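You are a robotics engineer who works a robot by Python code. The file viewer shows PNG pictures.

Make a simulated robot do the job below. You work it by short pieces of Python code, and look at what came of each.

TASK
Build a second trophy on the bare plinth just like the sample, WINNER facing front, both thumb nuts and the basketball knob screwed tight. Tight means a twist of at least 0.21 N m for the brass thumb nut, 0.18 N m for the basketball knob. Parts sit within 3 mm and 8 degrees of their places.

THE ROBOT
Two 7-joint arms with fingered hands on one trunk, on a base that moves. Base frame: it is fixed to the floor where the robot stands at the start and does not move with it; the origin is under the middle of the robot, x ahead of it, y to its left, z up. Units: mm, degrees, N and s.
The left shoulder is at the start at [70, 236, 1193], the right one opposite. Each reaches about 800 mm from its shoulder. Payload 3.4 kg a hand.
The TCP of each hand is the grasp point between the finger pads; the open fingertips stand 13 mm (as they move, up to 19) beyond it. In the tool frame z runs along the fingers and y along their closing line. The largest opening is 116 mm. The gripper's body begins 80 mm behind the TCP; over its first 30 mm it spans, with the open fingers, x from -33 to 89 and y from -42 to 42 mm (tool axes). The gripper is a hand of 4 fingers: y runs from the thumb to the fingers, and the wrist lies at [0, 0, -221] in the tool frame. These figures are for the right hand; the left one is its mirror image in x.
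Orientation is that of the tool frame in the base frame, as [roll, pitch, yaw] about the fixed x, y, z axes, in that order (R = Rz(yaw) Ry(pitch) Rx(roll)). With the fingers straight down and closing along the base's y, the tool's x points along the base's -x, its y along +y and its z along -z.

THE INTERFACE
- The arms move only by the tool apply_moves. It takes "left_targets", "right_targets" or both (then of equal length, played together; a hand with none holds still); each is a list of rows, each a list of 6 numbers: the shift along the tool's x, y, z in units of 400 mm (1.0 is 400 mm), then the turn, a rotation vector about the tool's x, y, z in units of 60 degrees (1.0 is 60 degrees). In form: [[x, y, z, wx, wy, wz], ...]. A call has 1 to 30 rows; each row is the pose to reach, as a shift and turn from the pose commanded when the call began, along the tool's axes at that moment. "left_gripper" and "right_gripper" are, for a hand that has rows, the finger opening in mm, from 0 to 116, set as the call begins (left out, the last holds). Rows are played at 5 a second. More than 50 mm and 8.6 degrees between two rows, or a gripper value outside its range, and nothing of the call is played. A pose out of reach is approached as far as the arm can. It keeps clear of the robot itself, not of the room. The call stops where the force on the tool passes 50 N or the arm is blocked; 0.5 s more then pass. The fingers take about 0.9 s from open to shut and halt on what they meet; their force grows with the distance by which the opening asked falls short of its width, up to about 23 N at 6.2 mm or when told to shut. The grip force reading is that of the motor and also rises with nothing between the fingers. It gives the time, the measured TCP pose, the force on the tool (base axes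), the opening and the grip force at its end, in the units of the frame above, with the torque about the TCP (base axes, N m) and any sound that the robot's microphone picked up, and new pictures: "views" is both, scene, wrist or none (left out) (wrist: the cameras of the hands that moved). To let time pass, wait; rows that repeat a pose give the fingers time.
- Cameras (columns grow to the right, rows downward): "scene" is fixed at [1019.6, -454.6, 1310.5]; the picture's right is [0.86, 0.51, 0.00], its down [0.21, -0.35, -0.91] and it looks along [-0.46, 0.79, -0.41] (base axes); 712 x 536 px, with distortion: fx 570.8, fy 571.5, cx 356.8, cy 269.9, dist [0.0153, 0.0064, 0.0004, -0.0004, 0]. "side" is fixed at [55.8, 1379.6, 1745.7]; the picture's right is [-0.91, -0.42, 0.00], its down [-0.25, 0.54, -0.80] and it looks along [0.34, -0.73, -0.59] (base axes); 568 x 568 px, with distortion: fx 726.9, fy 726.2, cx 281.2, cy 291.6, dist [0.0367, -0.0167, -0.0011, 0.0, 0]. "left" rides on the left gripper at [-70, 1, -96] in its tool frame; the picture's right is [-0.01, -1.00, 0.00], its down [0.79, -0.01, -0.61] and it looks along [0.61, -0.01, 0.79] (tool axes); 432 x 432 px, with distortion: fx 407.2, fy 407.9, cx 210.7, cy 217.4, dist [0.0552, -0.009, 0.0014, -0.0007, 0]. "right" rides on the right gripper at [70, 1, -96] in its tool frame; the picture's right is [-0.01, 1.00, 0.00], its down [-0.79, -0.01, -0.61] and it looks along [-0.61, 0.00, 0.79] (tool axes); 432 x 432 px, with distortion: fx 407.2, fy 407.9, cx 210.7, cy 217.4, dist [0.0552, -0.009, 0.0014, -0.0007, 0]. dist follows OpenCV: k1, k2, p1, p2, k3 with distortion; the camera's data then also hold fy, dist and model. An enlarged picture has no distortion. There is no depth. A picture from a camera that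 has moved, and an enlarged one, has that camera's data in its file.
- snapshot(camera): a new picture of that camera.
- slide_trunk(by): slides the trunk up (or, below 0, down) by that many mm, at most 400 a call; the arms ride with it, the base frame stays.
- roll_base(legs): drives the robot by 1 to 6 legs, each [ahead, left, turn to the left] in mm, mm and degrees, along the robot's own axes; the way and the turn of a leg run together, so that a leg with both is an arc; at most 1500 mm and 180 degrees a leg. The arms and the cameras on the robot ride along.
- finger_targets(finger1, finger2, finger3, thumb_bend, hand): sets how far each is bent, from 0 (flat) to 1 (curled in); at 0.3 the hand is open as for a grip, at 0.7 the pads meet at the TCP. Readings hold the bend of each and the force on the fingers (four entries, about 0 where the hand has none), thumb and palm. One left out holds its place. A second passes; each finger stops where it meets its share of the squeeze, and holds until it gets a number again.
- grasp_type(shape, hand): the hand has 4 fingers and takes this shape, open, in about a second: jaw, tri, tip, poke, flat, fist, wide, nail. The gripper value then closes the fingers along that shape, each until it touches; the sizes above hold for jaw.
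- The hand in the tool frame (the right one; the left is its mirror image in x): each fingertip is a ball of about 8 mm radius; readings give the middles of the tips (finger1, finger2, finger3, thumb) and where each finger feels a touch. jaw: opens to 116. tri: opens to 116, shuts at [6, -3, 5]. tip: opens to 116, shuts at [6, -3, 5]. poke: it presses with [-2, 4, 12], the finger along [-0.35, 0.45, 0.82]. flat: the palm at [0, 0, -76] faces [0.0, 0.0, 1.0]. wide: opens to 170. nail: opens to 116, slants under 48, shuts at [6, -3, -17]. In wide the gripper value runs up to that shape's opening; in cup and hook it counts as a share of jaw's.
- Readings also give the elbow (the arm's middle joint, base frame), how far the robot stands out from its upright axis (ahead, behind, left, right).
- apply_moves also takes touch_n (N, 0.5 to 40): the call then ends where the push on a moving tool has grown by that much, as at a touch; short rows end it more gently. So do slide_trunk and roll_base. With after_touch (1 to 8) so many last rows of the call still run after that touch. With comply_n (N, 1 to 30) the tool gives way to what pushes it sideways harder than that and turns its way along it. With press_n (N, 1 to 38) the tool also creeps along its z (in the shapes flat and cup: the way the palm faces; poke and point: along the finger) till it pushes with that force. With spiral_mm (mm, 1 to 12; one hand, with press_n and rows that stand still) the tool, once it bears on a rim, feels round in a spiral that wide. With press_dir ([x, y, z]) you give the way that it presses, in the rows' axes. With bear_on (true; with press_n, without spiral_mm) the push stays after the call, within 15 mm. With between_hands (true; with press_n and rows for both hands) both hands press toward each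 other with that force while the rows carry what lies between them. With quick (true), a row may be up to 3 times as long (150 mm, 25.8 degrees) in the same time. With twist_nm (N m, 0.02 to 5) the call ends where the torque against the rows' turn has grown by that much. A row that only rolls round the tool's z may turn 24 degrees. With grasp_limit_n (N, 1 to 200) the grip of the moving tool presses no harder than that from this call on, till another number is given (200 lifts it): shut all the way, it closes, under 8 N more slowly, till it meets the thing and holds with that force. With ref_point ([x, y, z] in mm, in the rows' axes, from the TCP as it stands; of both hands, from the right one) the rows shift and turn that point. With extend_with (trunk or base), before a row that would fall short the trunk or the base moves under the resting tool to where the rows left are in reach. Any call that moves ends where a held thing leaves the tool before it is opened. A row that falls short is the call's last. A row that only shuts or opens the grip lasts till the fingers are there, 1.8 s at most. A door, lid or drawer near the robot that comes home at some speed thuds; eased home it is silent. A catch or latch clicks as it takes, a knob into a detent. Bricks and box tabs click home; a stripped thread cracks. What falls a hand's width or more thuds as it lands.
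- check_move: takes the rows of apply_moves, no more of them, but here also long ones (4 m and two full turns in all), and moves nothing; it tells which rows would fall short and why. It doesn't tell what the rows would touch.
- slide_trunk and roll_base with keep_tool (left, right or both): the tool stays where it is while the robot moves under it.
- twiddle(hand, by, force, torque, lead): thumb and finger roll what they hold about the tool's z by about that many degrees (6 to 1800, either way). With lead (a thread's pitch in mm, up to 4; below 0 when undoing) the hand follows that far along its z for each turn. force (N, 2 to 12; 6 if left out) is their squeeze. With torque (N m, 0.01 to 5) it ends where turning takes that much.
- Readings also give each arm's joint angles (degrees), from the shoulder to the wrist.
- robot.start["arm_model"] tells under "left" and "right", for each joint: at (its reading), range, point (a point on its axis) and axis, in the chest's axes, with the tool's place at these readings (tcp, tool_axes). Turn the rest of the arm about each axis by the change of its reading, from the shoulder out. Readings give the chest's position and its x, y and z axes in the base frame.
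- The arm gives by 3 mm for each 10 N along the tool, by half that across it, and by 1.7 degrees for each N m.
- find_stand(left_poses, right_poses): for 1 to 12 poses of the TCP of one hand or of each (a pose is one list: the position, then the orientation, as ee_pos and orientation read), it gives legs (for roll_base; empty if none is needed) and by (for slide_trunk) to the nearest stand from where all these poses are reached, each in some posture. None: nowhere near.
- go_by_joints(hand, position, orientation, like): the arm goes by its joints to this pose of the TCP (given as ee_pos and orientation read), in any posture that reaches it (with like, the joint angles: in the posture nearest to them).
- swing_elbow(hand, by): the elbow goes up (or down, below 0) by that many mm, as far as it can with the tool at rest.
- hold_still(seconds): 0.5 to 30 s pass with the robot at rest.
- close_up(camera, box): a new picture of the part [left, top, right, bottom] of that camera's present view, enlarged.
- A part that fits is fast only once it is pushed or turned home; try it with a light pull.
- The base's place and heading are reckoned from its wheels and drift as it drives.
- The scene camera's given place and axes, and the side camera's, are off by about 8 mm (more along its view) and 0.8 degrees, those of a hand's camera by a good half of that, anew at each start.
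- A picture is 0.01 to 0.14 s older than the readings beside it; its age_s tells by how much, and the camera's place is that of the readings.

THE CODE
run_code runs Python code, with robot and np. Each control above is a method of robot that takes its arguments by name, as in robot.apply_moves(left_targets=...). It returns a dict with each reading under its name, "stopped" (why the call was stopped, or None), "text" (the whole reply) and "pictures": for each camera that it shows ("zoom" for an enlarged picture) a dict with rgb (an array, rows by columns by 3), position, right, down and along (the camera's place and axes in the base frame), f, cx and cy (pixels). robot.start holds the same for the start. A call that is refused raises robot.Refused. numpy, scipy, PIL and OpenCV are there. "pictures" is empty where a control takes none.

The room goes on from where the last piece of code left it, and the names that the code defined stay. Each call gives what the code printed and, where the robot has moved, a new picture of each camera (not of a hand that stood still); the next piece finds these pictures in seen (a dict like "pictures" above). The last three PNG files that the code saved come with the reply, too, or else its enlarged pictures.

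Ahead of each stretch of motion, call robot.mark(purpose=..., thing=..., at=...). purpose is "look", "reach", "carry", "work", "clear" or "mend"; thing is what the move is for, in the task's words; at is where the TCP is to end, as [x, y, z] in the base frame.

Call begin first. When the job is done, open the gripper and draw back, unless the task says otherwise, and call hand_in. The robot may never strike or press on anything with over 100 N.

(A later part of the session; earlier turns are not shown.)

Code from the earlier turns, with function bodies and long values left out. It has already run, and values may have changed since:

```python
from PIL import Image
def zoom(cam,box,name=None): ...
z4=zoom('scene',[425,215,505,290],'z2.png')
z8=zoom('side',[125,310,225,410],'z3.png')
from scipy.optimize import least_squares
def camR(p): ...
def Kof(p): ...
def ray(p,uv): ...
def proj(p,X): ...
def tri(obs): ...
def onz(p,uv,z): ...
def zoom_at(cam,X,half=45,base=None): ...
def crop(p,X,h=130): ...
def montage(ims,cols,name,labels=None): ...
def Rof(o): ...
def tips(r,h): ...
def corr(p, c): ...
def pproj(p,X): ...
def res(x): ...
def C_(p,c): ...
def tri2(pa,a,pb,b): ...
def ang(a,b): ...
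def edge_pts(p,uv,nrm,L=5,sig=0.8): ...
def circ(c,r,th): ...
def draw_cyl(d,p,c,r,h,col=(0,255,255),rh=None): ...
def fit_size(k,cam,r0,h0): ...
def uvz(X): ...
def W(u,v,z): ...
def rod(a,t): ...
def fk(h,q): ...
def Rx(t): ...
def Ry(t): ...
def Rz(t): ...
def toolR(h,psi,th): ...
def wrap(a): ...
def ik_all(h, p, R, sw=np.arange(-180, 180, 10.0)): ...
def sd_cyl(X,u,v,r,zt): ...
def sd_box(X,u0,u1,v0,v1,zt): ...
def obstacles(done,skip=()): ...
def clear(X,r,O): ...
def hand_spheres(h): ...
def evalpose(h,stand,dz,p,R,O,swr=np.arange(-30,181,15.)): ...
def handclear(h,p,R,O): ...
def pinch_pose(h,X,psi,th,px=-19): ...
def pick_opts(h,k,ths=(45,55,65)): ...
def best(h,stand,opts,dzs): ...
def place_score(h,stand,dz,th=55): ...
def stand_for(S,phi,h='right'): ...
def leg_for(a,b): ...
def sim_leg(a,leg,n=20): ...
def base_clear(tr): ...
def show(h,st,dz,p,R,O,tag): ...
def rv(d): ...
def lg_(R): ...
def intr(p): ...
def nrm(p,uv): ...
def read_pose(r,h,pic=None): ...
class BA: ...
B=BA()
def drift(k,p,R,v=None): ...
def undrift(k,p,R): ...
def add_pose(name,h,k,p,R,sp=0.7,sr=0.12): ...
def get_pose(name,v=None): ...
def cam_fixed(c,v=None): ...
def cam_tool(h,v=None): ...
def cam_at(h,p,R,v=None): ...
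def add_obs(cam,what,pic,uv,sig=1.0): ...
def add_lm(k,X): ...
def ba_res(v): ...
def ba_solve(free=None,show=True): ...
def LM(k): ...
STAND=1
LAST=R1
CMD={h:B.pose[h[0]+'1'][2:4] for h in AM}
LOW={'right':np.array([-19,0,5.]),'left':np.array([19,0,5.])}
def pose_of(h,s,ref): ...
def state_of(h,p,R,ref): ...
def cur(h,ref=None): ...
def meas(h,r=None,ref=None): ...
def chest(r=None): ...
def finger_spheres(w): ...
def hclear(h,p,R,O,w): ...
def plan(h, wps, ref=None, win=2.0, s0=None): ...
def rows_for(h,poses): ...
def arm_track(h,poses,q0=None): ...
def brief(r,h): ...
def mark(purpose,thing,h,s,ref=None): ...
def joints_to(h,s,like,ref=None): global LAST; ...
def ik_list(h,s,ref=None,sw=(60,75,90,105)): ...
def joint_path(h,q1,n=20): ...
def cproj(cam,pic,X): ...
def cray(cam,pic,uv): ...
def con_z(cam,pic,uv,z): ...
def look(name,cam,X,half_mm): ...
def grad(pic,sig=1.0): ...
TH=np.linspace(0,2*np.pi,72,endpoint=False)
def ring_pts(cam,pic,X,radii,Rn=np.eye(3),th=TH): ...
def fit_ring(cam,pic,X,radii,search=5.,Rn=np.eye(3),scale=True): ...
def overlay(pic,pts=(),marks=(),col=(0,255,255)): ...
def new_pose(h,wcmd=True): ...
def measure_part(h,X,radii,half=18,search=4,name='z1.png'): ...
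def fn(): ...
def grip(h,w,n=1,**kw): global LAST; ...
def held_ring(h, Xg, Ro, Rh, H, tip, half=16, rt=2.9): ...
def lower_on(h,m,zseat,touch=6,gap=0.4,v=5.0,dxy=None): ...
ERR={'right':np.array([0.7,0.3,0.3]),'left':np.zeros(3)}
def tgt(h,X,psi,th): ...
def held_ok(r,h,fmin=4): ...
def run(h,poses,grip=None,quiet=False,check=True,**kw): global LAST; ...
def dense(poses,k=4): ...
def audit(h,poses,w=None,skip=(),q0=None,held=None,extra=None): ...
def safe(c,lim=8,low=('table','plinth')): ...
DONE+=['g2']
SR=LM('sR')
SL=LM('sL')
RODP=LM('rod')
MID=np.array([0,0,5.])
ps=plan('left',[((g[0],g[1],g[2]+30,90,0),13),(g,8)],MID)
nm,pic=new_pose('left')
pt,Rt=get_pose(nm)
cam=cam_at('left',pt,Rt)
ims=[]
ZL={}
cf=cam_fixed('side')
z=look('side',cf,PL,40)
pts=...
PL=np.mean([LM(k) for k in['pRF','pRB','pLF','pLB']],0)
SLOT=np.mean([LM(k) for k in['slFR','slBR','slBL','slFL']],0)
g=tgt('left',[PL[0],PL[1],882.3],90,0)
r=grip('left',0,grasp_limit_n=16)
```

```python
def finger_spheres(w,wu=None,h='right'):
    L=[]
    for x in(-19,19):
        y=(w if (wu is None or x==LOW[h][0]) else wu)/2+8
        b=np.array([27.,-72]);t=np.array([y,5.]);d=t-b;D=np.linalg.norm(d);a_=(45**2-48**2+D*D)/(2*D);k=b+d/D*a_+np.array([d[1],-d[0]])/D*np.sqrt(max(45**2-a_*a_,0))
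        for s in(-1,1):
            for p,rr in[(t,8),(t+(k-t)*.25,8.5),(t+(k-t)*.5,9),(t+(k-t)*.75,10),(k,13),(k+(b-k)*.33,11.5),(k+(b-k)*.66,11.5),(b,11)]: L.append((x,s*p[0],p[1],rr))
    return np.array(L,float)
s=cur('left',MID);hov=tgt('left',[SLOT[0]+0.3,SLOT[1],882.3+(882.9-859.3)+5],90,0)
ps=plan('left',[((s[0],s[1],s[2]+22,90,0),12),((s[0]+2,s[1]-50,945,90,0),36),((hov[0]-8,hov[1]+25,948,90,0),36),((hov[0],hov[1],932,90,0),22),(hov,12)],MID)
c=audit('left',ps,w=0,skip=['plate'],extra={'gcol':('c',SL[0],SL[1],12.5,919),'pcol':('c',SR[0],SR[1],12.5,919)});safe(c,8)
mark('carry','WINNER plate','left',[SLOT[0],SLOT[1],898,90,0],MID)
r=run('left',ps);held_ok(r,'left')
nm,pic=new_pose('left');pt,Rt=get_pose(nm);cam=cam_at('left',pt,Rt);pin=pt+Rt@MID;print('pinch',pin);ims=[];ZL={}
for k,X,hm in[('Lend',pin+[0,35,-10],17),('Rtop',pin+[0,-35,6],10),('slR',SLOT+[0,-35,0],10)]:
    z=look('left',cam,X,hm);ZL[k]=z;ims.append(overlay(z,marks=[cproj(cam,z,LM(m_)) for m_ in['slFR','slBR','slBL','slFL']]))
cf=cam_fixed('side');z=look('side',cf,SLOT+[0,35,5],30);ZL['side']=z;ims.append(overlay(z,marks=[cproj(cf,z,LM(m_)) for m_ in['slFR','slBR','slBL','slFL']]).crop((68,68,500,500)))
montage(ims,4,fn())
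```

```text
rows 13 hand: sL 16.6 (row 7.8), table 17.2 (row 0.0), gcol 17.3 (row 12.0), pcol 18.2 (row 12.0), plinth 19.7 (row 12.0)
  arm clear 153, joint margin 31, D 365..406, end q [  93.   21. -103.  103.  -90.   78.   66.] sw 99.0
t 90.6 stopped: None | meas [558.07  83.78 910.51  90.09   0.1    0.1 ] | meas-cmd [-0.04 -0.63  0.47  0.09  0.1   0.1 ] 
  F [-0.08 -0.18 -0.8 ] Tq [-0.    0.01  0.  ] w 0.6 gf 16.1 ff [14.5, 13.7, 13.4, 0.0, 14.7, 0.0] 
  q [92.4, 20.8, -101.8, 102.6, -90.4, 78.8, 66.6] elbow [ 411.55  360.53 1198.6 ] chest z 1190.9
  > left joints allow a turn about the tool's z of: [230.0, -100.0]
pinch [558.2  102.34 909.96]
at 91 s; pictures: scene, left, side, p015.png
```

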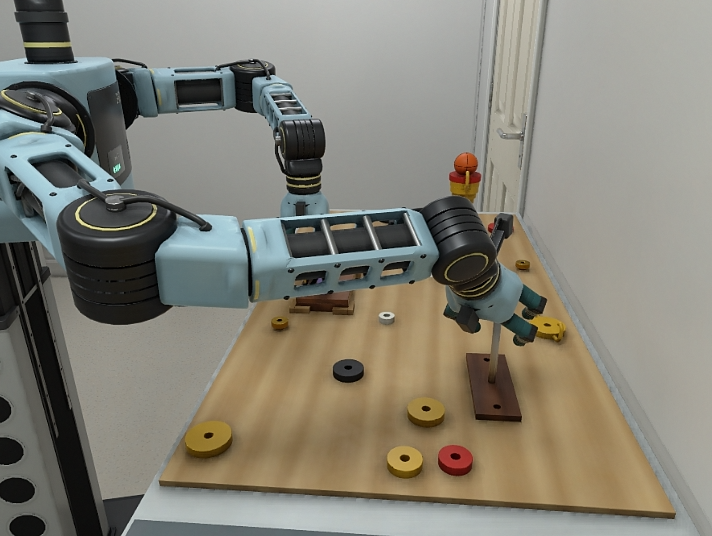

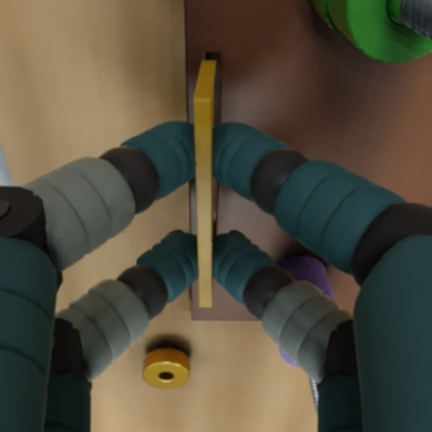

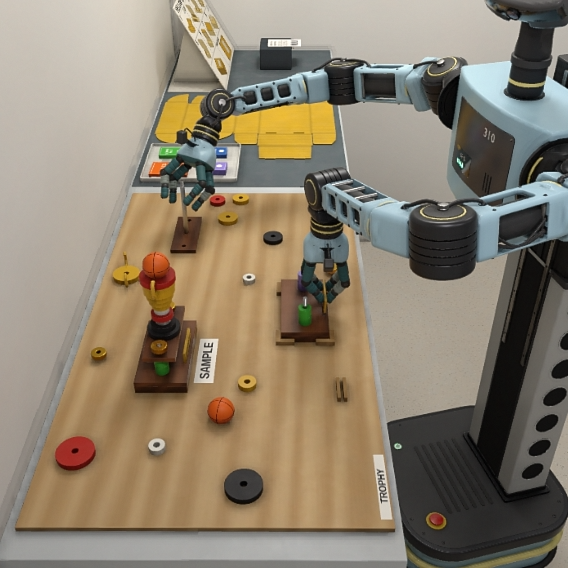

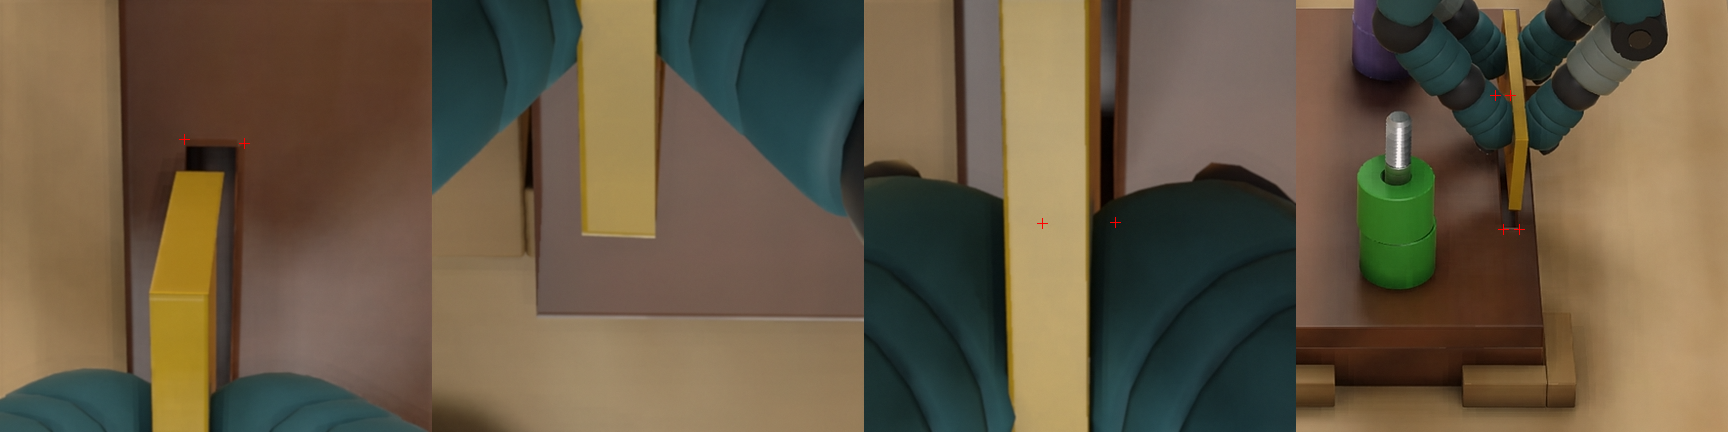

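```python
add_obs(nm,'slFL',ZL['Lend'],(182,139),2.5);add_obs(nm,'slBL',ZL['Lend'],(243,141),2.5);add_obs(nm,'cFR',ZL['Rtop'],(105,317),2.5)
ba_solve(show=False);pt,Rt=get_pose(nm);cam=cam_at('left',pt,Rt);cf=cam_fixed('side');pin=pt+Rt@MID;print('pinch',pin,B.v['p',nm])
ob=[(cam,ZL['Lend'],(-1,1,1),(174,171),1.5),(cam,ZL['Lend'],(1,1,1),(224,172),1.5),(cam,ZL['Lend'],(-1,1,0),(150,292),1.5),(cam,ZL['Lend'],(1,1,0),(208,293),1.5),(cam,ZL['Rtop'],(-1,-1,0),(149,236),2),(cam,ZL['Rtop'],(1,-1,0),(224,238),2),
    (cf,ZL['side'],(1,1,0),(218.5+68,140+68),.8),(cf,ZL['side'],(-1,1,0),(231.5+68,140+68),.8),(cf,ZL['side'],(1,1,1),(212.5+68,209+68),.8),(cf,ZL['side'],(-1,1,1),(226+68,209+68),.8),(cf,ZL['side'],(1,-1,0),(208.5+68,11+68),.8),(cf,ZL['side'],(-1,-1,0),(221+68,11+68),.8)]
def pc_(x,c): return x[:3]+rv(x[3:6])@[c[0]*1.95,c[1]*x[7]/2,-c[2]*x[6]]
s_=least_squares(lambda x:np.concatenate([(cproj(cm,z,pc_(x,c))-uv)/sg for cm,z,c,uv,sg in ob]+[[(x[7]-69.75)/0.2]]),[558,103,917,0,0,0,28,69.75]);xp=s_.x;print(xp,np.round(s_.fun,1))
for c in[(0,1,1),(0,-1,1),(0,1,0),(0,-1,0)]: print(c,pc_(xp,c))
for uv in[(186,146),(237,147),(182,139),(243,141)]: print('slot end',con_z(cam,ZL['Lend'],uv,882.6))
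for k in['slFR','slBR','slBL','slFL','cFR','cFL']: print(k,LM(k))
```

```text
pinch [558.23 102.28 909.88] [ 0.05 -0.05 -0.08  0.   -0.   -0.02]
[556.21 102.82 917.97   0.22  -2.52   0.73  27.51  69.78] [ 1.5  0.3 -0.8  0.1  0.9 -0.1  0.8 -0.1  0.8 -0.3 -0.8 -0.   2.5 -0.5  1.8  0.   1.5 -0.1  0.   0.4  0.4 -0.5 -0.3 -0.   0.2]
(0, 1, 1) [556.97 137.82 890.61]
(0, -1, 1) [557.86  68.04 890.37]
(0, 1, 0) [555.76 137.71 918.09]
(0, -1, 0) [556.65  67.93 917.85]
slot end [555.76 137.75 882.6 ]
slot end [560.26 137.73 882.6 ]
slot end [555.4  138.33 882.6 ]
slot end [560.78 138.24 882.6 ]
slFR [555.62  67.36 883.06]
slBR [560.45  67.55 883.14]
slBL [560.77 138.27 882.85]
slFL [555.45 138.39 882.77]
cFR [550.21  17.87 882.68]
cFL [550.08 187.1  882.84]
at 91 s; pictures: none, as the robot has not moved
```

```python
for a_,b_ in[((176,168),None)]: pass
spl=tri([(C_(z4,'scene'),(193,249)),(C_(z8,'side'),(360,103))]);print('sample plate top corner',uvz(spl[0]),spl[1])
Q=rv(xp[3:6]).T;bot=xp[:3]+rv(xp[3:6])@[0,0,-29.6];goal=np.array([558.03,102.85,bot[2]])
pc0,Rc0=drift(STAND,*CMD['left']);off=pc0-pt   # commanded minus true
p1_=goal+Q@(pt-bot)+off;R1_=Q@Rc0
ps=[(pc0+(p1_-pc0)*.6-[0,0,.8],rv(lg_(Q)*.6)@Rc0),(p1_-[0,0,2],R1_)]+[(p1_-[0,0,d],R1_) for d in(3.5,5,7,9,11,12.5,13.5,14.3)]
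r=run('left',ps,touch_n=5)
```

```text
sample plate top corner [806.38 204.94 905.91] [np.float64(0.11333218082877598), np.float64(0.11333218082858912)]
t 92.9 stopped: None | meas [557.92  82.69 896.91  89.08  -0.2    2.4 ] | meas-cmd [-1.4  -1.69  1.15 -0.19  0.03 -0.12] 
  F [ 0.19 -0.31  3.9 ] Tq [ 0.04  0.04 -0.03] w 0.8 gf 15.7 ff [15.2, 14.4, 14.8, 0.0, 15.2, 0.0] 
  q [90.6, 19.6, -102.3, 99.0, -89.2, 78.9, 63.1] elbow [ 413.64  359.57 1187.9 ] chest z 1191.0
  > left joints allow a turn about the tool's z of: [230.0, -110.0]
at 93 s; pictures: scene, left, side
```

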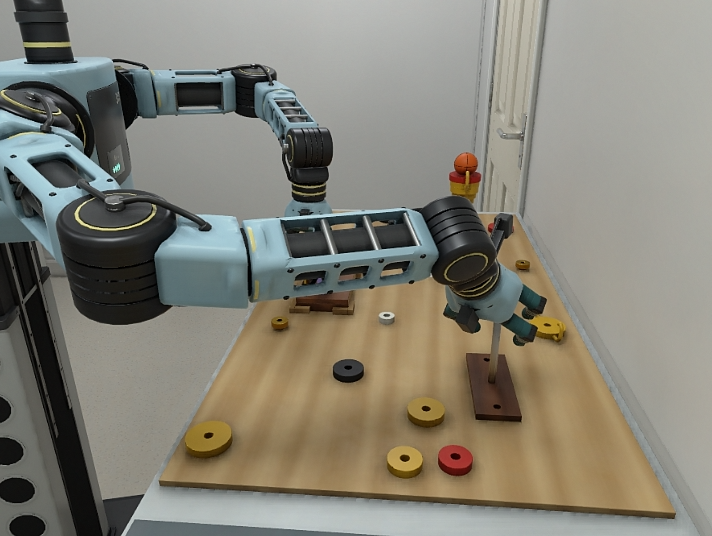

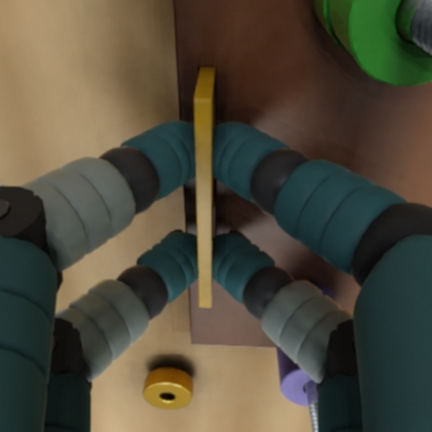

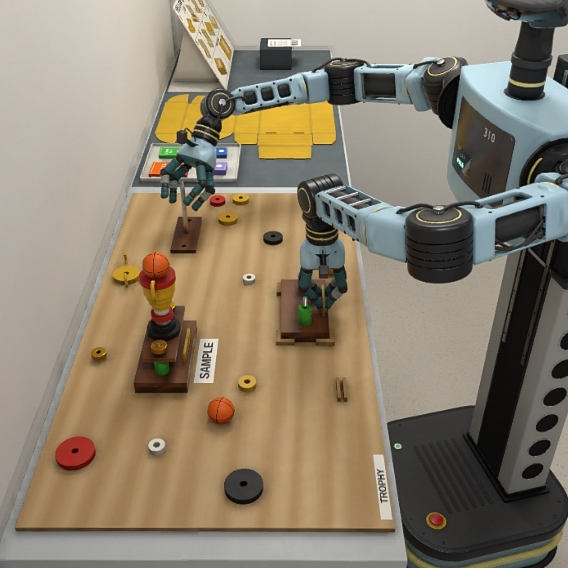

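```python
cf=cam_fixed('side');za=look('side',cf,np.array([558,137.7,894]),30);zb=look('side',cf,np.array([807,273.3,894]),30);ims=[]
for z,X in[(za,np.array([558.03,137.7,882.85])),(zb,np.array([807.2,273.6,882.85]))]:
    u,v=cproj(cf,z,X+[0,0,11]);im=overlay(z,marks=[cproj(cf,z,X+[dx,0,dz]) for dx in(-6,6) for dz in(0,22)]);ims.append(im.crop((int(u-90),int(v-90),int(u+90),int(v+90))).resize((720,720),Image.LANCZOS))
montage(ims,2,fn())
```

```text
at 93 s; pictures: p016.png
```

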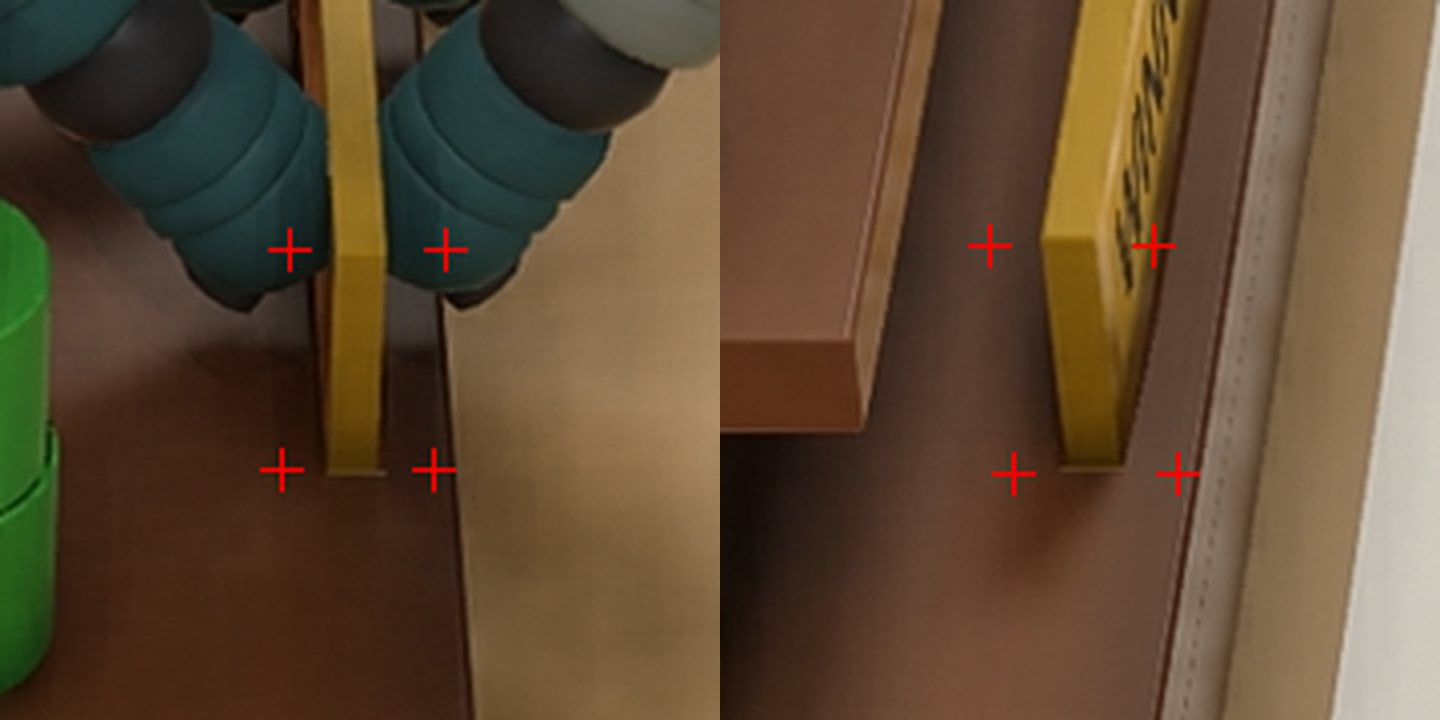

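```python
s=cur('left',MID);mark('clear','WINNER plate','left',[530,470,985,0,55],MID)
r=grip('left',22);DONE+=['plate']
ps=plan('left',[((s[0],s[1],s[2]+45,90,0),18),((s[0]-10,s[1]+60,1000,80,5),42),((530,470,985,0,55),45)],MID)
c=audit('left',ps,w=22,extra={'gcol':('c',SL[0],SL[1],12.5,919),'pcol':('c',SR[0],SR[1],12.5,919)});safe(c,5)
r=run('left',ps)
```

```text
t 94.0 stopped: None | meas [558.46  83.66 894.88  89.09  -0.1    2.5 ] | meas-cmd [-0.85 -0.72 -0.89 -0.18  0.13 -0.02] 
  F [0.2 0.9 0. ] Tq [0.03 0.02 0.02] w 23.7 gf 0.1 ff [0.0, 0.1, 0.1, 0.0, 0.0, 0.1] 
  q [90.4, 19.6, -102.4, 99.0, -89.3, 78.8, 63.1] elbow [ 414.18  357.88 1185.9 ] chest z 1190.9
  > left joints allow a turn about the tool's z of: [230.0, -110.0]
  tips [[-19.1, 19.4, 4.1], [19.2, 19.3, 3.4], [18.9, -19.3, 4.1], [-18.4, -19.1, 3.8]] None
rows 18 hand: plate 6.2 (row 0.0), plinth 9.3 (row 0.0), gcol 14.3 (row 0.0), pcol 14.6 (row 0.0), sL 18.6 (row 2.8)
  arm clear 142, joint margin 0, D 249..416, end q [ 123.  115. -131.  127. -110.   35.  -87.] sw 81.0
t 98.2 stopped: None | meas [518.59 470.73 968.92  -0.06  54.9   -0.17] | meas-cmd [-0.51  0.73 -0.51 -0.06 -0.1  -0.17] 
  F [ 0.52 -0.79 -1.4 ] Tq [-0.   -0.01 -0.01] w 24.0 gf 0.1 ff [0.0, 0.0, 0.1, 0.0, 0.0, 0.0] 
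  q [102.0, 109.1, -115.9, 127.1, -110.7, 26.2, -79.3] elbow [  44.7   466.11 1167.5 ] chest z 1196.1
  > left joints allow a turn about the tool's z of: [100.0, -270.0]
at 98 s; pictures: scene, left, side
```

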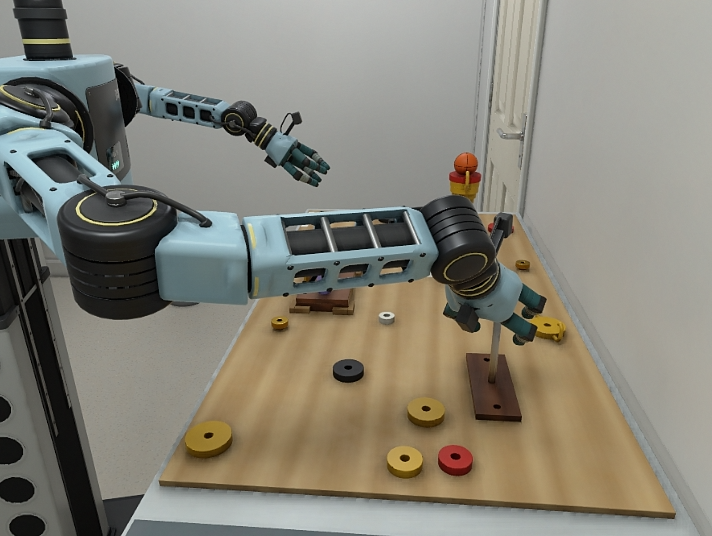

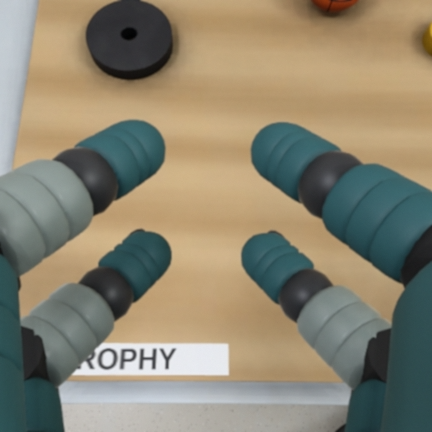

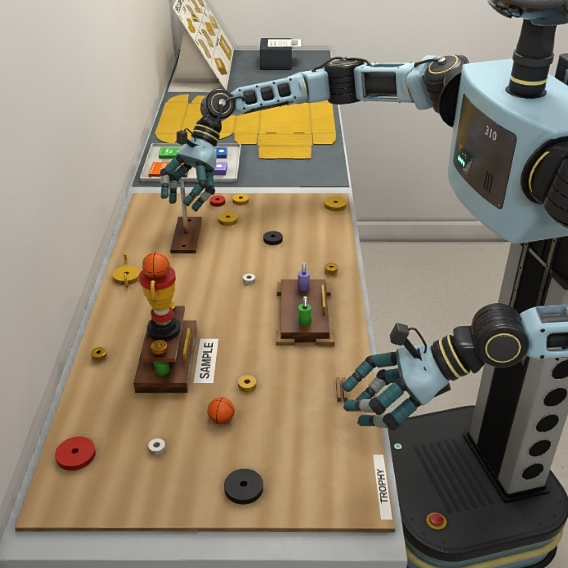

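```python
mark('reach','deck with the rod','right',cur('right'))
def fingers(h,**kw):
    global LAST
    r=robot.finger_targets(hand=h,**kw);LAST=r;brief(r,h);print('  tips',r[h+'_fingertips'],r.get(h+'_touch'),r[h+'_bend']);return r
r=fingers('right',finger2=0.78,finger3=0.78)
```

```text
t 99.5 stopped: None | meas [ 855.71 -184.04  943.09   59.92   44.9    -0.07] | meas-cmd [-1.29  0.71  0.58 -0.07 -0.1  -0.07] 
  F [-0.4   0.08 -0.4 ] Tq [-0.    0.01 -0.01] w 44.1 gf 3.3 ff [0.0, 3.6, 3.7, 0.0, 0.0, 0.1] 
  q [63.3, 60.8, -64.7, 72.4, -71.5, 52.9, -137.1] elbow [ 489.44 -411.74 1139.1 ] chest z 1196.1
  tips [[18.9, 29.3, 4.5], [-18.6, 11.4, 1.3], [-19.1, -10.5, 0.6], [19.3, -29.5, 5.2]] [None, [-16.7, 4.9, 0.6], [-17.2, -4.0, 2.0], None] [0.55, 0.69, 0.7, 0.55]
at 100 s; pictures: scene, side
```

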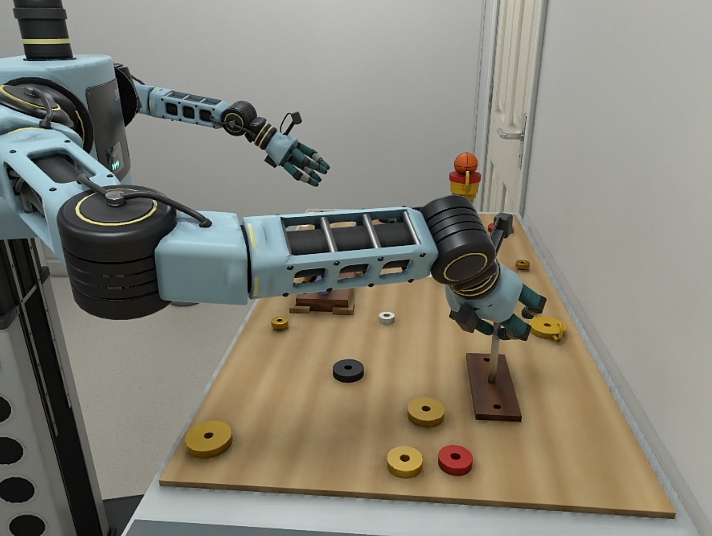

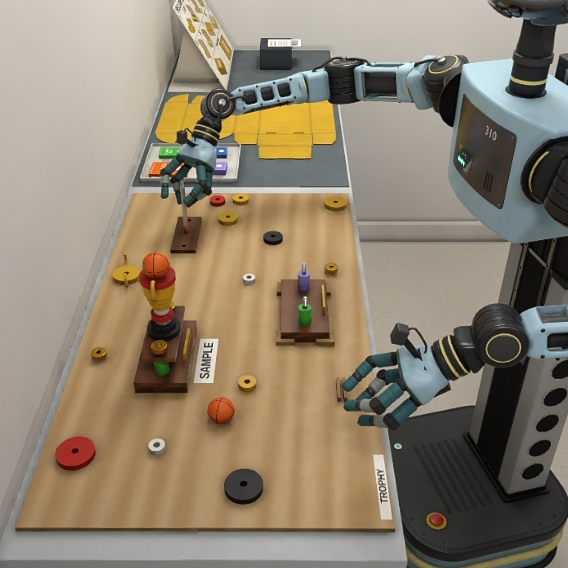

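```python
a1=robot.snapshot(camera='right')['pictures']['right'];a2=zoom('right',[150,175,294,319])
montage([Image.fromarray(a1['rgb']),Image.fromarray(a2['rgb'])],2,fn())
```

```text
at 100 s; pictures: p017.png
```

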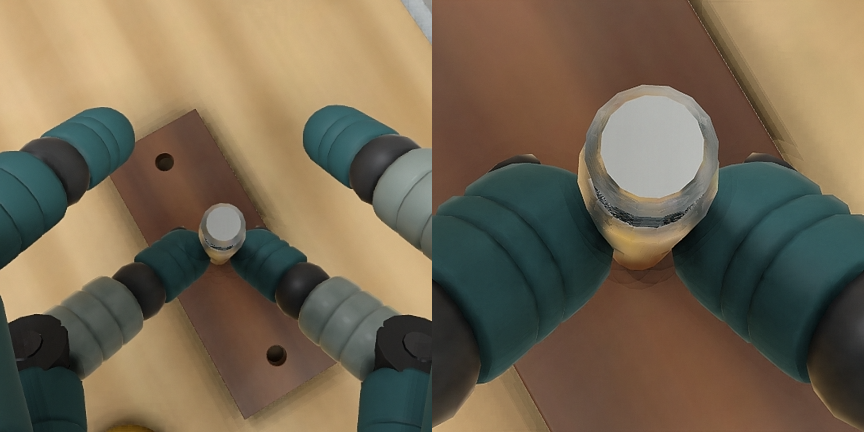

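```python
s=cur('right');d=1.5*np.array([np.cos(np.radians(60)),np.sin(np.radians(60)),0,0,0,0])
r=run('right',[pose_of('right',s,LOW['right'])]*2+[pose_of('right',s+d,LOW['right'])]*2,grip=22,grasp_limit_n=18);print(r['right_fingertips'])
r=grip('right',0)
```

```text
t 101.0 stopped: None | meas [ 857.33 -182.91  943.49   59.92   44.9    -0.07] | meas-cmd [-0.43  0.54  0.98 -0.07 -0.1  -0.07] 
  F [-0.5   0.34 -0.2 ] Tq [-0.    0.01  0.01] w 21.9 gf 0.1 ff [0.0, 0.0, 0.0, 0.0, 0.0, 0.1] 
  q [63.5, 60.4, -64.7, 72.1, -71.6, 53.0, -137.0] elbow [ 490.82 -408.53 1136.  ] chest z 1196.1
  > right joints allow a turn about the tool's z of: [320.0, -30.0]
[[18.9, 19.3, 5.1], [-19.0, 18.5, 4.5], [-19.5, -19.2, 3.5], [19.6, -19.1, 5.1]]
t 102.4 stopped: None | meas [ 857.54 -182.68  943.19   59.92   44.9    -0.07] | meas-cmd [-0.21  0.77  0.68 -0.07 -0.1  -0.07] 
  F [ 1.25  0.08 -0.6 ] Tq [0.01 0.02 0.  ] w 2.3 gf 17.4 ff [0.0, 15.1, 14.9, 0.0, 0.0, 0.0] 
  q [63.4, 60.4, -64.7, 72.1, -71.6, 53.0, -137.0] elbow [ 490.82 -408.53 1136.  ] chest z 1196.1
  > right joints allow a turn about the tool's z of: [320.0, -30.0]
  tips [[19.4, 4.5, 3.5], [-19.5, 9.8, 3.9], [-18.7, -9.9, 3.7], [19.7, -5.5, 3.1]] [None, [-19.0, 4.7, 2.9], [-19.2, -5.1, 3.1], None]
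at 102 s; pictures: scene, right, side
```

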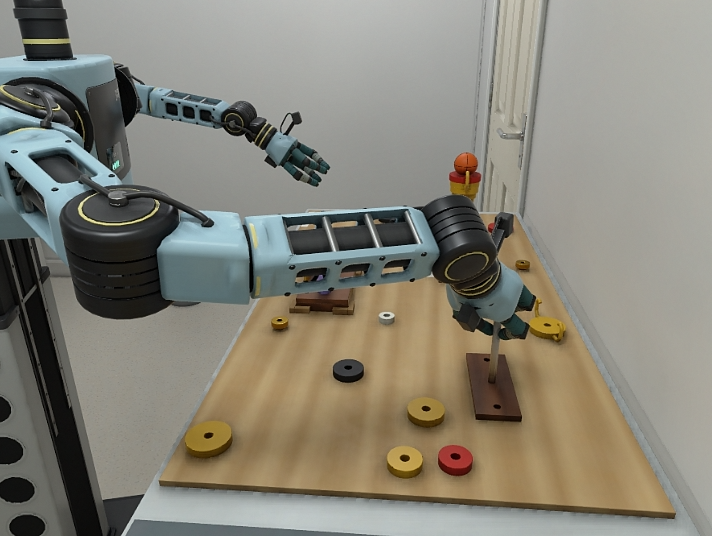

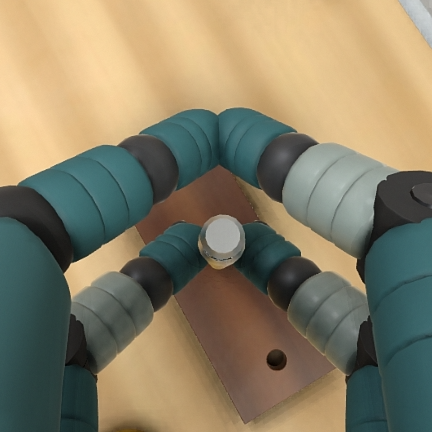

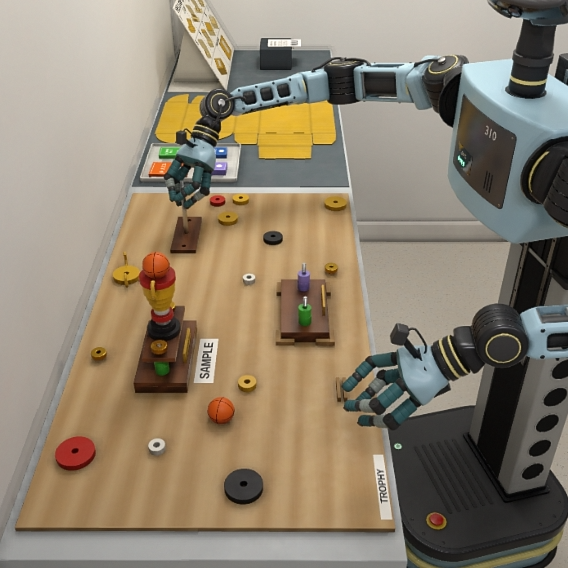

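```python
s=cur('right');CEN=(SR+SL)/2;d=CEN-RODP;hov=[s[0]+d[0],s[1]+d[1],s[2]+(941.8+6-859.3),60,45]
ps=plan('right',[((s[0],s[1],s[2]+30,60,45),12),((s[0]-70,s[1]+70,hov[2]+18,60,45),32),((hov[0]+6,hov[1]-6,hov[2]+18,60,45),32),(hov,10)],win=3)
audit('right',ps,w=6,skip=['rod','deck'])
for p_,R_ in ps: x_=p_+R_@LOW['right'];print(np.round(x_-[0,0,83.7]),end=' ')
mark('carry','deck with the rod','right',[CEN[0],CEN[1],1002,60,45])
r=run('right',ps);held_ok(r,'right')
```

```text
rows 21 hand: table 77.3 (row 0.0), sL 92.8 (row 20.0), sR 93.7 (row 20.0), yM 101.5 (row 0.0), plate 121.7 (row 20.0)
  arm clear 196, joint margin 17, D 308..502, end q [  80.   40.  -79.  127. -124.   65.  -44.] sw 81.0
[ 858. -183.  861.] [ 858. -183.  866.] [ 857. -183.  876.] [ 852. -178.  889.] [ 842. -167.  905.] [ 826. -152.  923.] [ 809. -134.  942.] [ 791. -116.  955.] [772. -95. 963.] [752. -72. 965.] [731. -49. 965.] [711. -26. 965.] [691.  -3. 965.] [670.  20. 965.] [650.  43. 965.] [630.  66. 965.] [613.  84. 963.] [603.  96. 959.] [598. 102. 953.] [596. 103. 949.] [596. 104. 947.] t 107.7 stopped: None | meas [ 595.34  104.06 1031.19   59.85   44.9    -0.14] | meas-cmd [-0.3   0.39  0.18 -0.15 -0.1  -0.14] 
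  F [ 0.03  0.54 -1.  ] Tq [-0.   -0.01  0.  ] w 2.4 gf 18.2 ff [0.0, 15.1, 15.0, 0.0, 0.0, 0.0] 
  q [77.4, 40.3, -75.3, 127.9, -124.1, 67.2, -45.5] elbow [ 549.94 -324.4  1150.1 ] chest z 1191.9
  > right joints allow a turn about the tool's z of: [260.0, -210.0]
at 108 s; pictures: scene, right, side
```

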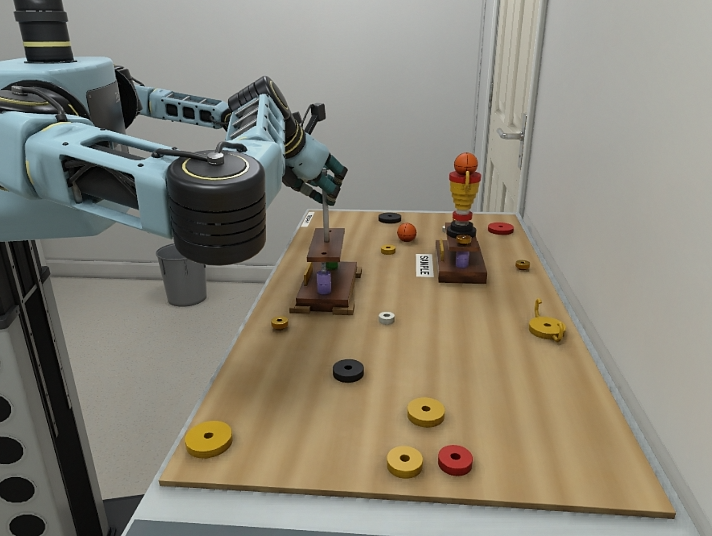

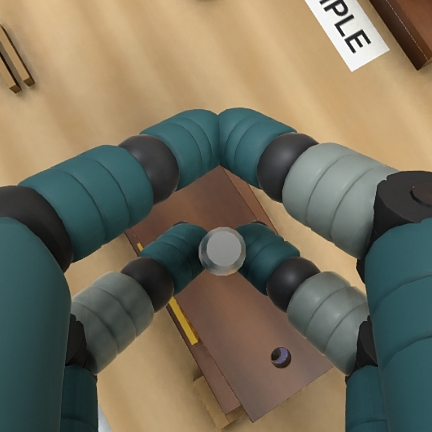

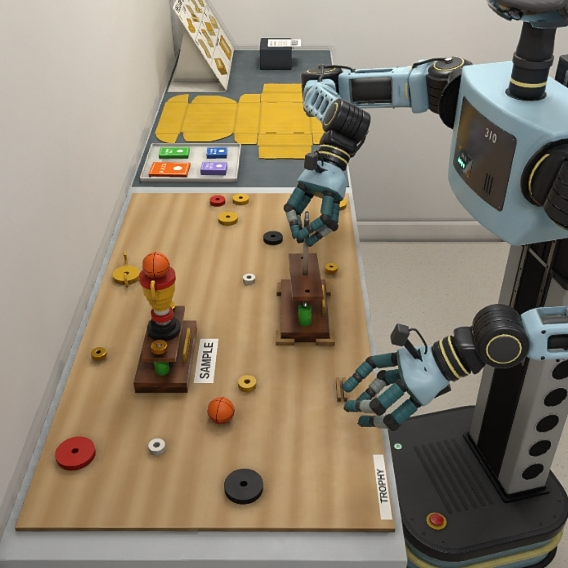

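```python
nm,pic=new_pose('right');pt,Rt=get_pose(nm);cam=cam_at('right',pt,Rt);pin=pt+Rt@LOW['right']
DK={'hR':np.array([0,-55.05,0]),'hL':np.array([0,55.05,0]),'rod':np.array([0,0,133.25])}
c0=np.array([pin[0],pin[1],956.]);ims=[];ZD={}
for c,k,hm in[('scene','mid',60),('side','mid',60)]:
    cf=cam_fixed(c);z=look(c,cf,c0,hm);ZD[c]=z;ims.append(overlay(z,marks=[cproj(cf,z,c0+DK[k]) for k in('hR','hL')]))
montage(ims,2,fn())
ims=[]
for k in('hR','rod'):
    z=look('right',cam,c0+DK[k],10);ZD[k]=z;ims.append(overlay(z,marks=[cproj(cam,z,c0+DK[k]),cproj(cam,z,SR)]))
cf=cam_fixed('side');z=look('side',cf,c0+DK['rod'],30);ZD['rodside']=z;ims.append(overlay(z,marks=[cproj(cf,z,c0+DK['rod'])]))
montage(ims,3,fn())
```

```text
at 108 s; pictures: p018.png, p019.png
```

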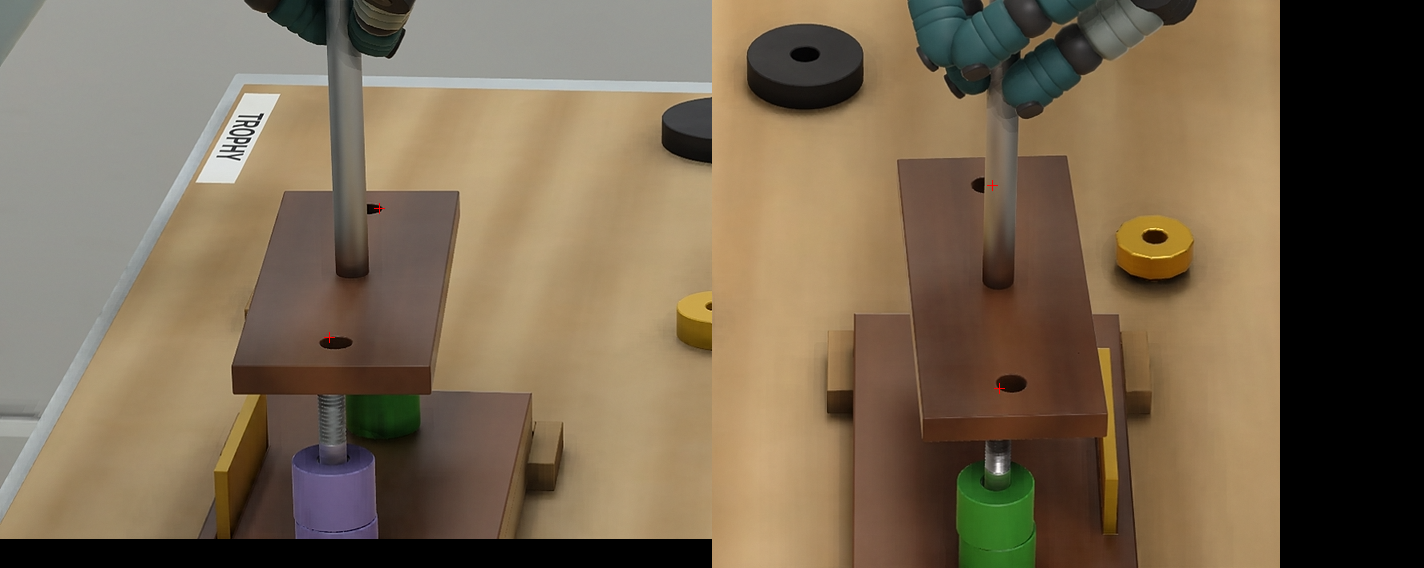

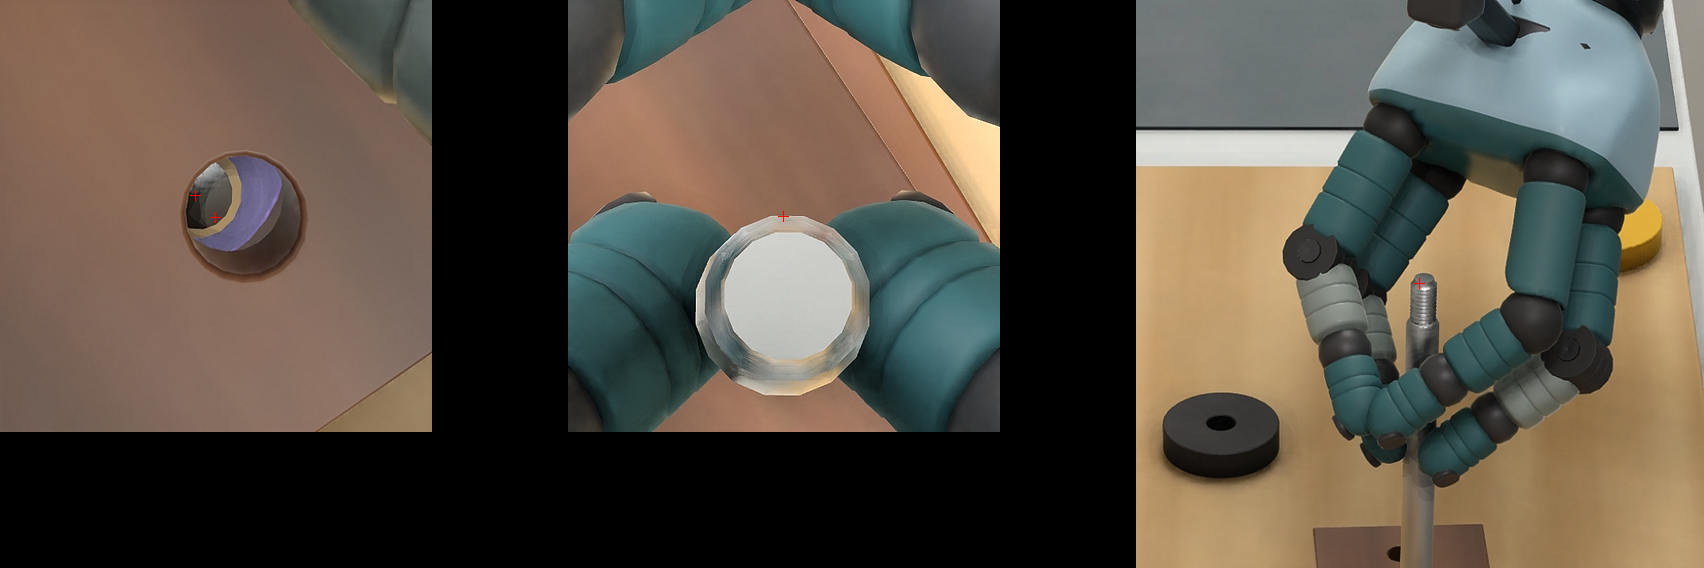

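```python
cs,cd=cam_fixed('scene'),cam_fixed('side')
ob=[(cs,ZD['scene'],DK['hR'],(336,342.5),.6),(cd,ZD['side'],DK['hL'],(299.5,383.5),.6),(cd,ZD['rodside'],DK['rod'],(288,277.5),.8),(cam,ZD['hR'],DK['hR'],(244.5,216.5),8),(cam,ZD['rod'],DK['rod'],(220,296.5),15)]
obc=[(cs,ZD['scene'],(-1,-1),(233,365.5)),(cs,ZD['scene'],(1,-1),(430.5,366)),(cs,ZD['scene'],(1,1),(459,191.5)),(cs,ZD['scene'],(-1,1),(285,191.5)),(cd,ZD['side'],(1,1),(211,418)),(cd,ZD['side'],(-1,1),(394.5,414.5)),(cd,ZD['side'],(-1,-1),(355,156)),(cd,ZD['side'],(1,-1),(185.5,159.5))]
def fdk(x):
    R=rv(x[3:6]);return np.concatenate([(cproj(cm,z,x[:3]+R@X)-uv)/sg for cm,z,X,uv,sg in ob]+[(cproj(cm,z,x[:3]+R@[c[0]*x[6],c[1]*x[7],0])-uv)/0.8 for cm,z,c,uv in obc])
s_=least_squares(fdk,list(c0)+[0,0,3,27.95,71.6]);xd=s_.x;print(xd,np.round(s_.fun,1),np.sqrt(np.diag(np.linalg.inv(s_.jac.T@s_.jac))))
Rd=rv(xd[3:6])
for k in DK: print(k,xd[:3]+Rd@DK[k])
print('studs',SR,SL,'pinch',pin,cur('right'))
ft=fit_ring(cam,ZD['hR'],SR,[2.95],1.5,scale=False);print('wrist: stud',con_z(cam,ZD['hR'],ft['uv'],SR[2]),ft['ok'],'hole',con_z(cam,ZD['hR'],(244.5,216.5),(xd[:3]+Rd@DK['hR'])[2]))
for cm,z,k,uv in[(cs,ZD['scene'],'sR',(332,400)),(cd,ZD['side'],'sL',(286,445))]: print(k,cproj(cm,z,LM(k)-[0,0,10]),uv)
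```

```text
[594.64 102.27 955.65   0.65  -0.36   3.03  27.7   71.62] [ 0.4  0.7 -0.8  0.3  0.3  1.6  0.7  0.4  0.5 -0.1 -1.  -0.1 -0.7 -0.5  0.1 -0.6 -0.  -0.5  0.3  0.1  0.5 -1.1 -0.9 -0.2 -0.1 -0. ] [0.07 0.15 0.08 0.07 0.09 0.06 0.09 0.18]
hR [597.55  47.3  955.03]
hL [591.73 157.24 956.27]
rod [ 593.86  100.73 1088.89]
studs [595.03  48.02 941.92] [594.86 157.87 941.7 ] pinch [ 595.25  104.14 1030.78] [ 595.64  103.67 1031.01   60.     45.      0.  ]
wrist: stud [595.98  45.73 941.92] [0.42] hole [597.3   47.74 955.03]
sR [330.13 416.95] (332, 400)
sL [287.24 448.79] (286, 445)
at 108 s; pictures: none, as the robot has not moved
```

```python
Q=Rd.T;goal=np.array([594.95,102.95,xd[2]]);pc0,Rc0=drift(STAND,*CMD['right']);off=pc0-pt
p1_=goal+Q@(pt-xd[:3])+off;R1_=Q@Rc0
ps=[(pc0+(p1_-pc0)*.6-[0,0,.5],rv(lg_(Q)*.6)@Rc0),(p1_-[0,0,1.5],R1_)]+[(p1_-[0,0,d],R1_) for d in(3,5,7.5,10.5,14.5,19,23.5,26.5,28.3,29)]
r=run('right',ps,touch_n=6)
```

```text
t 110.8 stopped: stopped in row 12 (right hand): the force on the tool changed by as much as was asked; the commanded pose now lies on the row's line, as far along as the tool got | meas [ 595.81  105.35 1006.66   56.98   43.9    -0.22] | meas-cmd [-0.73  0.19  0.54  0.01 -0.36 -0.18] 
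  F [ 0.45  0.01 -0.8 ] Tq [-0.   -0.03  0.  ] w 2.3 gf 18.7 ff [0.1, 15.2, 15.3, 0.0, 0.1, 0.0] 
  q [75.0, 39.0, -77.8, 127.6, -129.7, 68.1, -41.5] elbow [ 550.84 -318.42 1139.3 ] chest z 1191.9
  > right joints allow a turn about the tool's z of: [260.0, -220.0]
  > stopped in row 12 (right hand): the force on the tool changed by as much as was asked; the commanded pose now lies on the row's line, as far along as the tool got
at 111 s; pictures: scene, right, side
```

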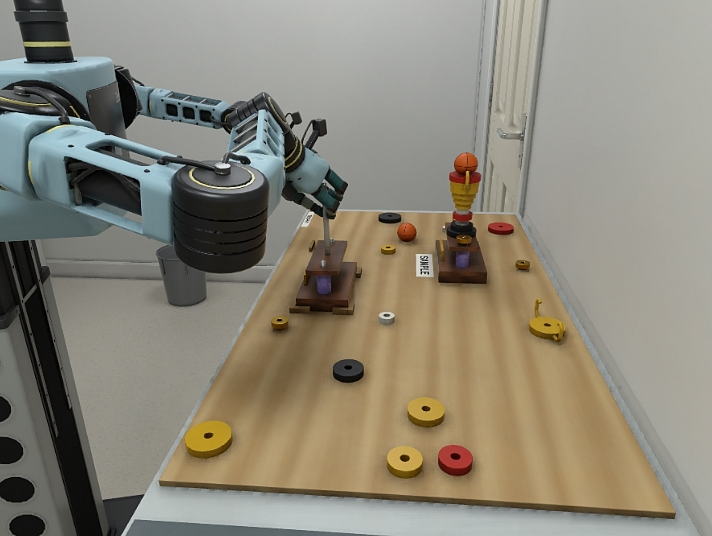

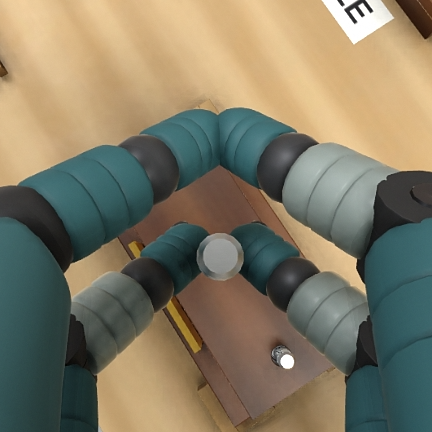

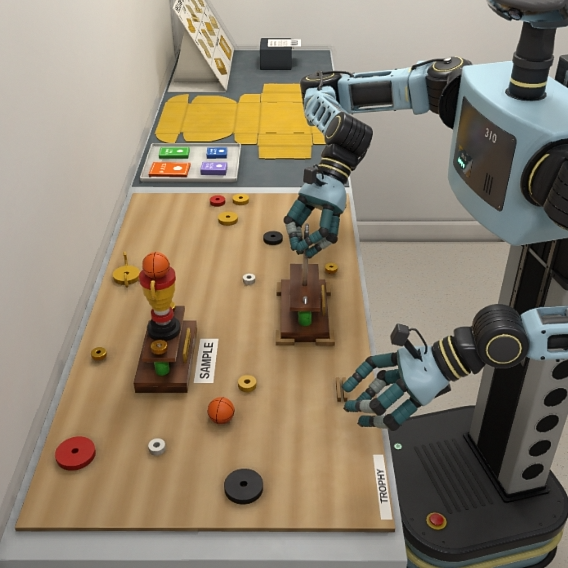

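```python
def view2(X,hm=60,marks=()):
    ims=[];out={}
    for c in('scene','side'):
        cf=cam_fixed(c);z=look(c,cf,np.array(X,float),hm);out[c]=z;ims.append(overlay(z,marks=[cproj(cf,z,np.array(m_,float)) for m_ in marks]))
    montage(ims,2,fn());return out
zz=view2([595,103,925],60,[[595+a_*27.8,103+b_*71.6,926.7] for a_ in(-1,1) for b_ in(-1,1)])
```

```text
at 111 s; pictures: p020.png
```

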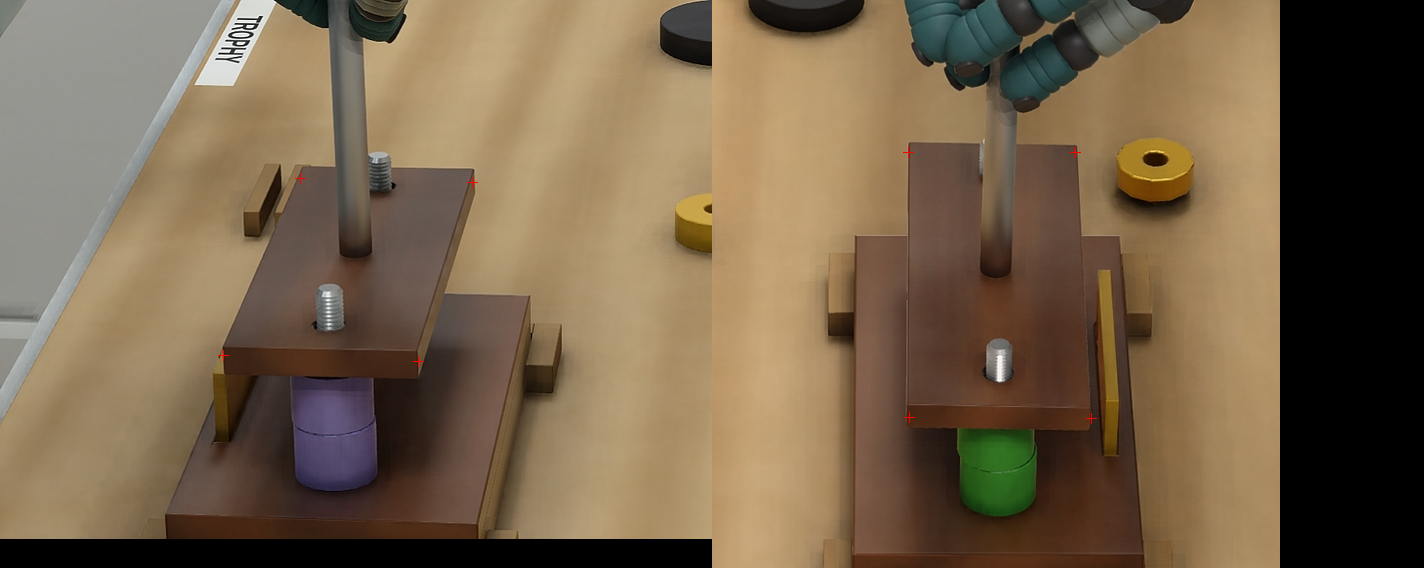

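```python
pc0,Rc0=drift(STAND,*CMD['right'])
r=run('right',[(pc0-[0,0,d],Rc0) for d in(1.5,3,4.2)],touch_n=9)
zz=view2([595,103,925],60,[[595+a_*27.8,103+b_*71.6,926.7] for a_ in(-1,1) for b_ in(-1,1)])
```

```text
t 111.7 stopped: None | meas [ 595.69  104.85 1003.86   56.98   43.9    -0.22] | meas-cmd [-0.85 -0.31  1.94  0.01 -0.36 -0.18] 
  F [ 0.29  0.63 -0.7 ] Tq [ 0.02 -0.01  0.  ] w 2.4 gf 18.6 ff [0.1, 15.3, 15.6, 0.1, 0.0, 0.1] 
  q [74.7, 39.3, -78.0, 127.7, -130.1, 67.7, -41.5] elbow [ 547.91 -317.61 1139.  ] chest z 1191.9
  > right joints allow a turn about the tool's z of: [260.0, -220.0]
at 112 s; pictures: scene, right, side, p021.png
```

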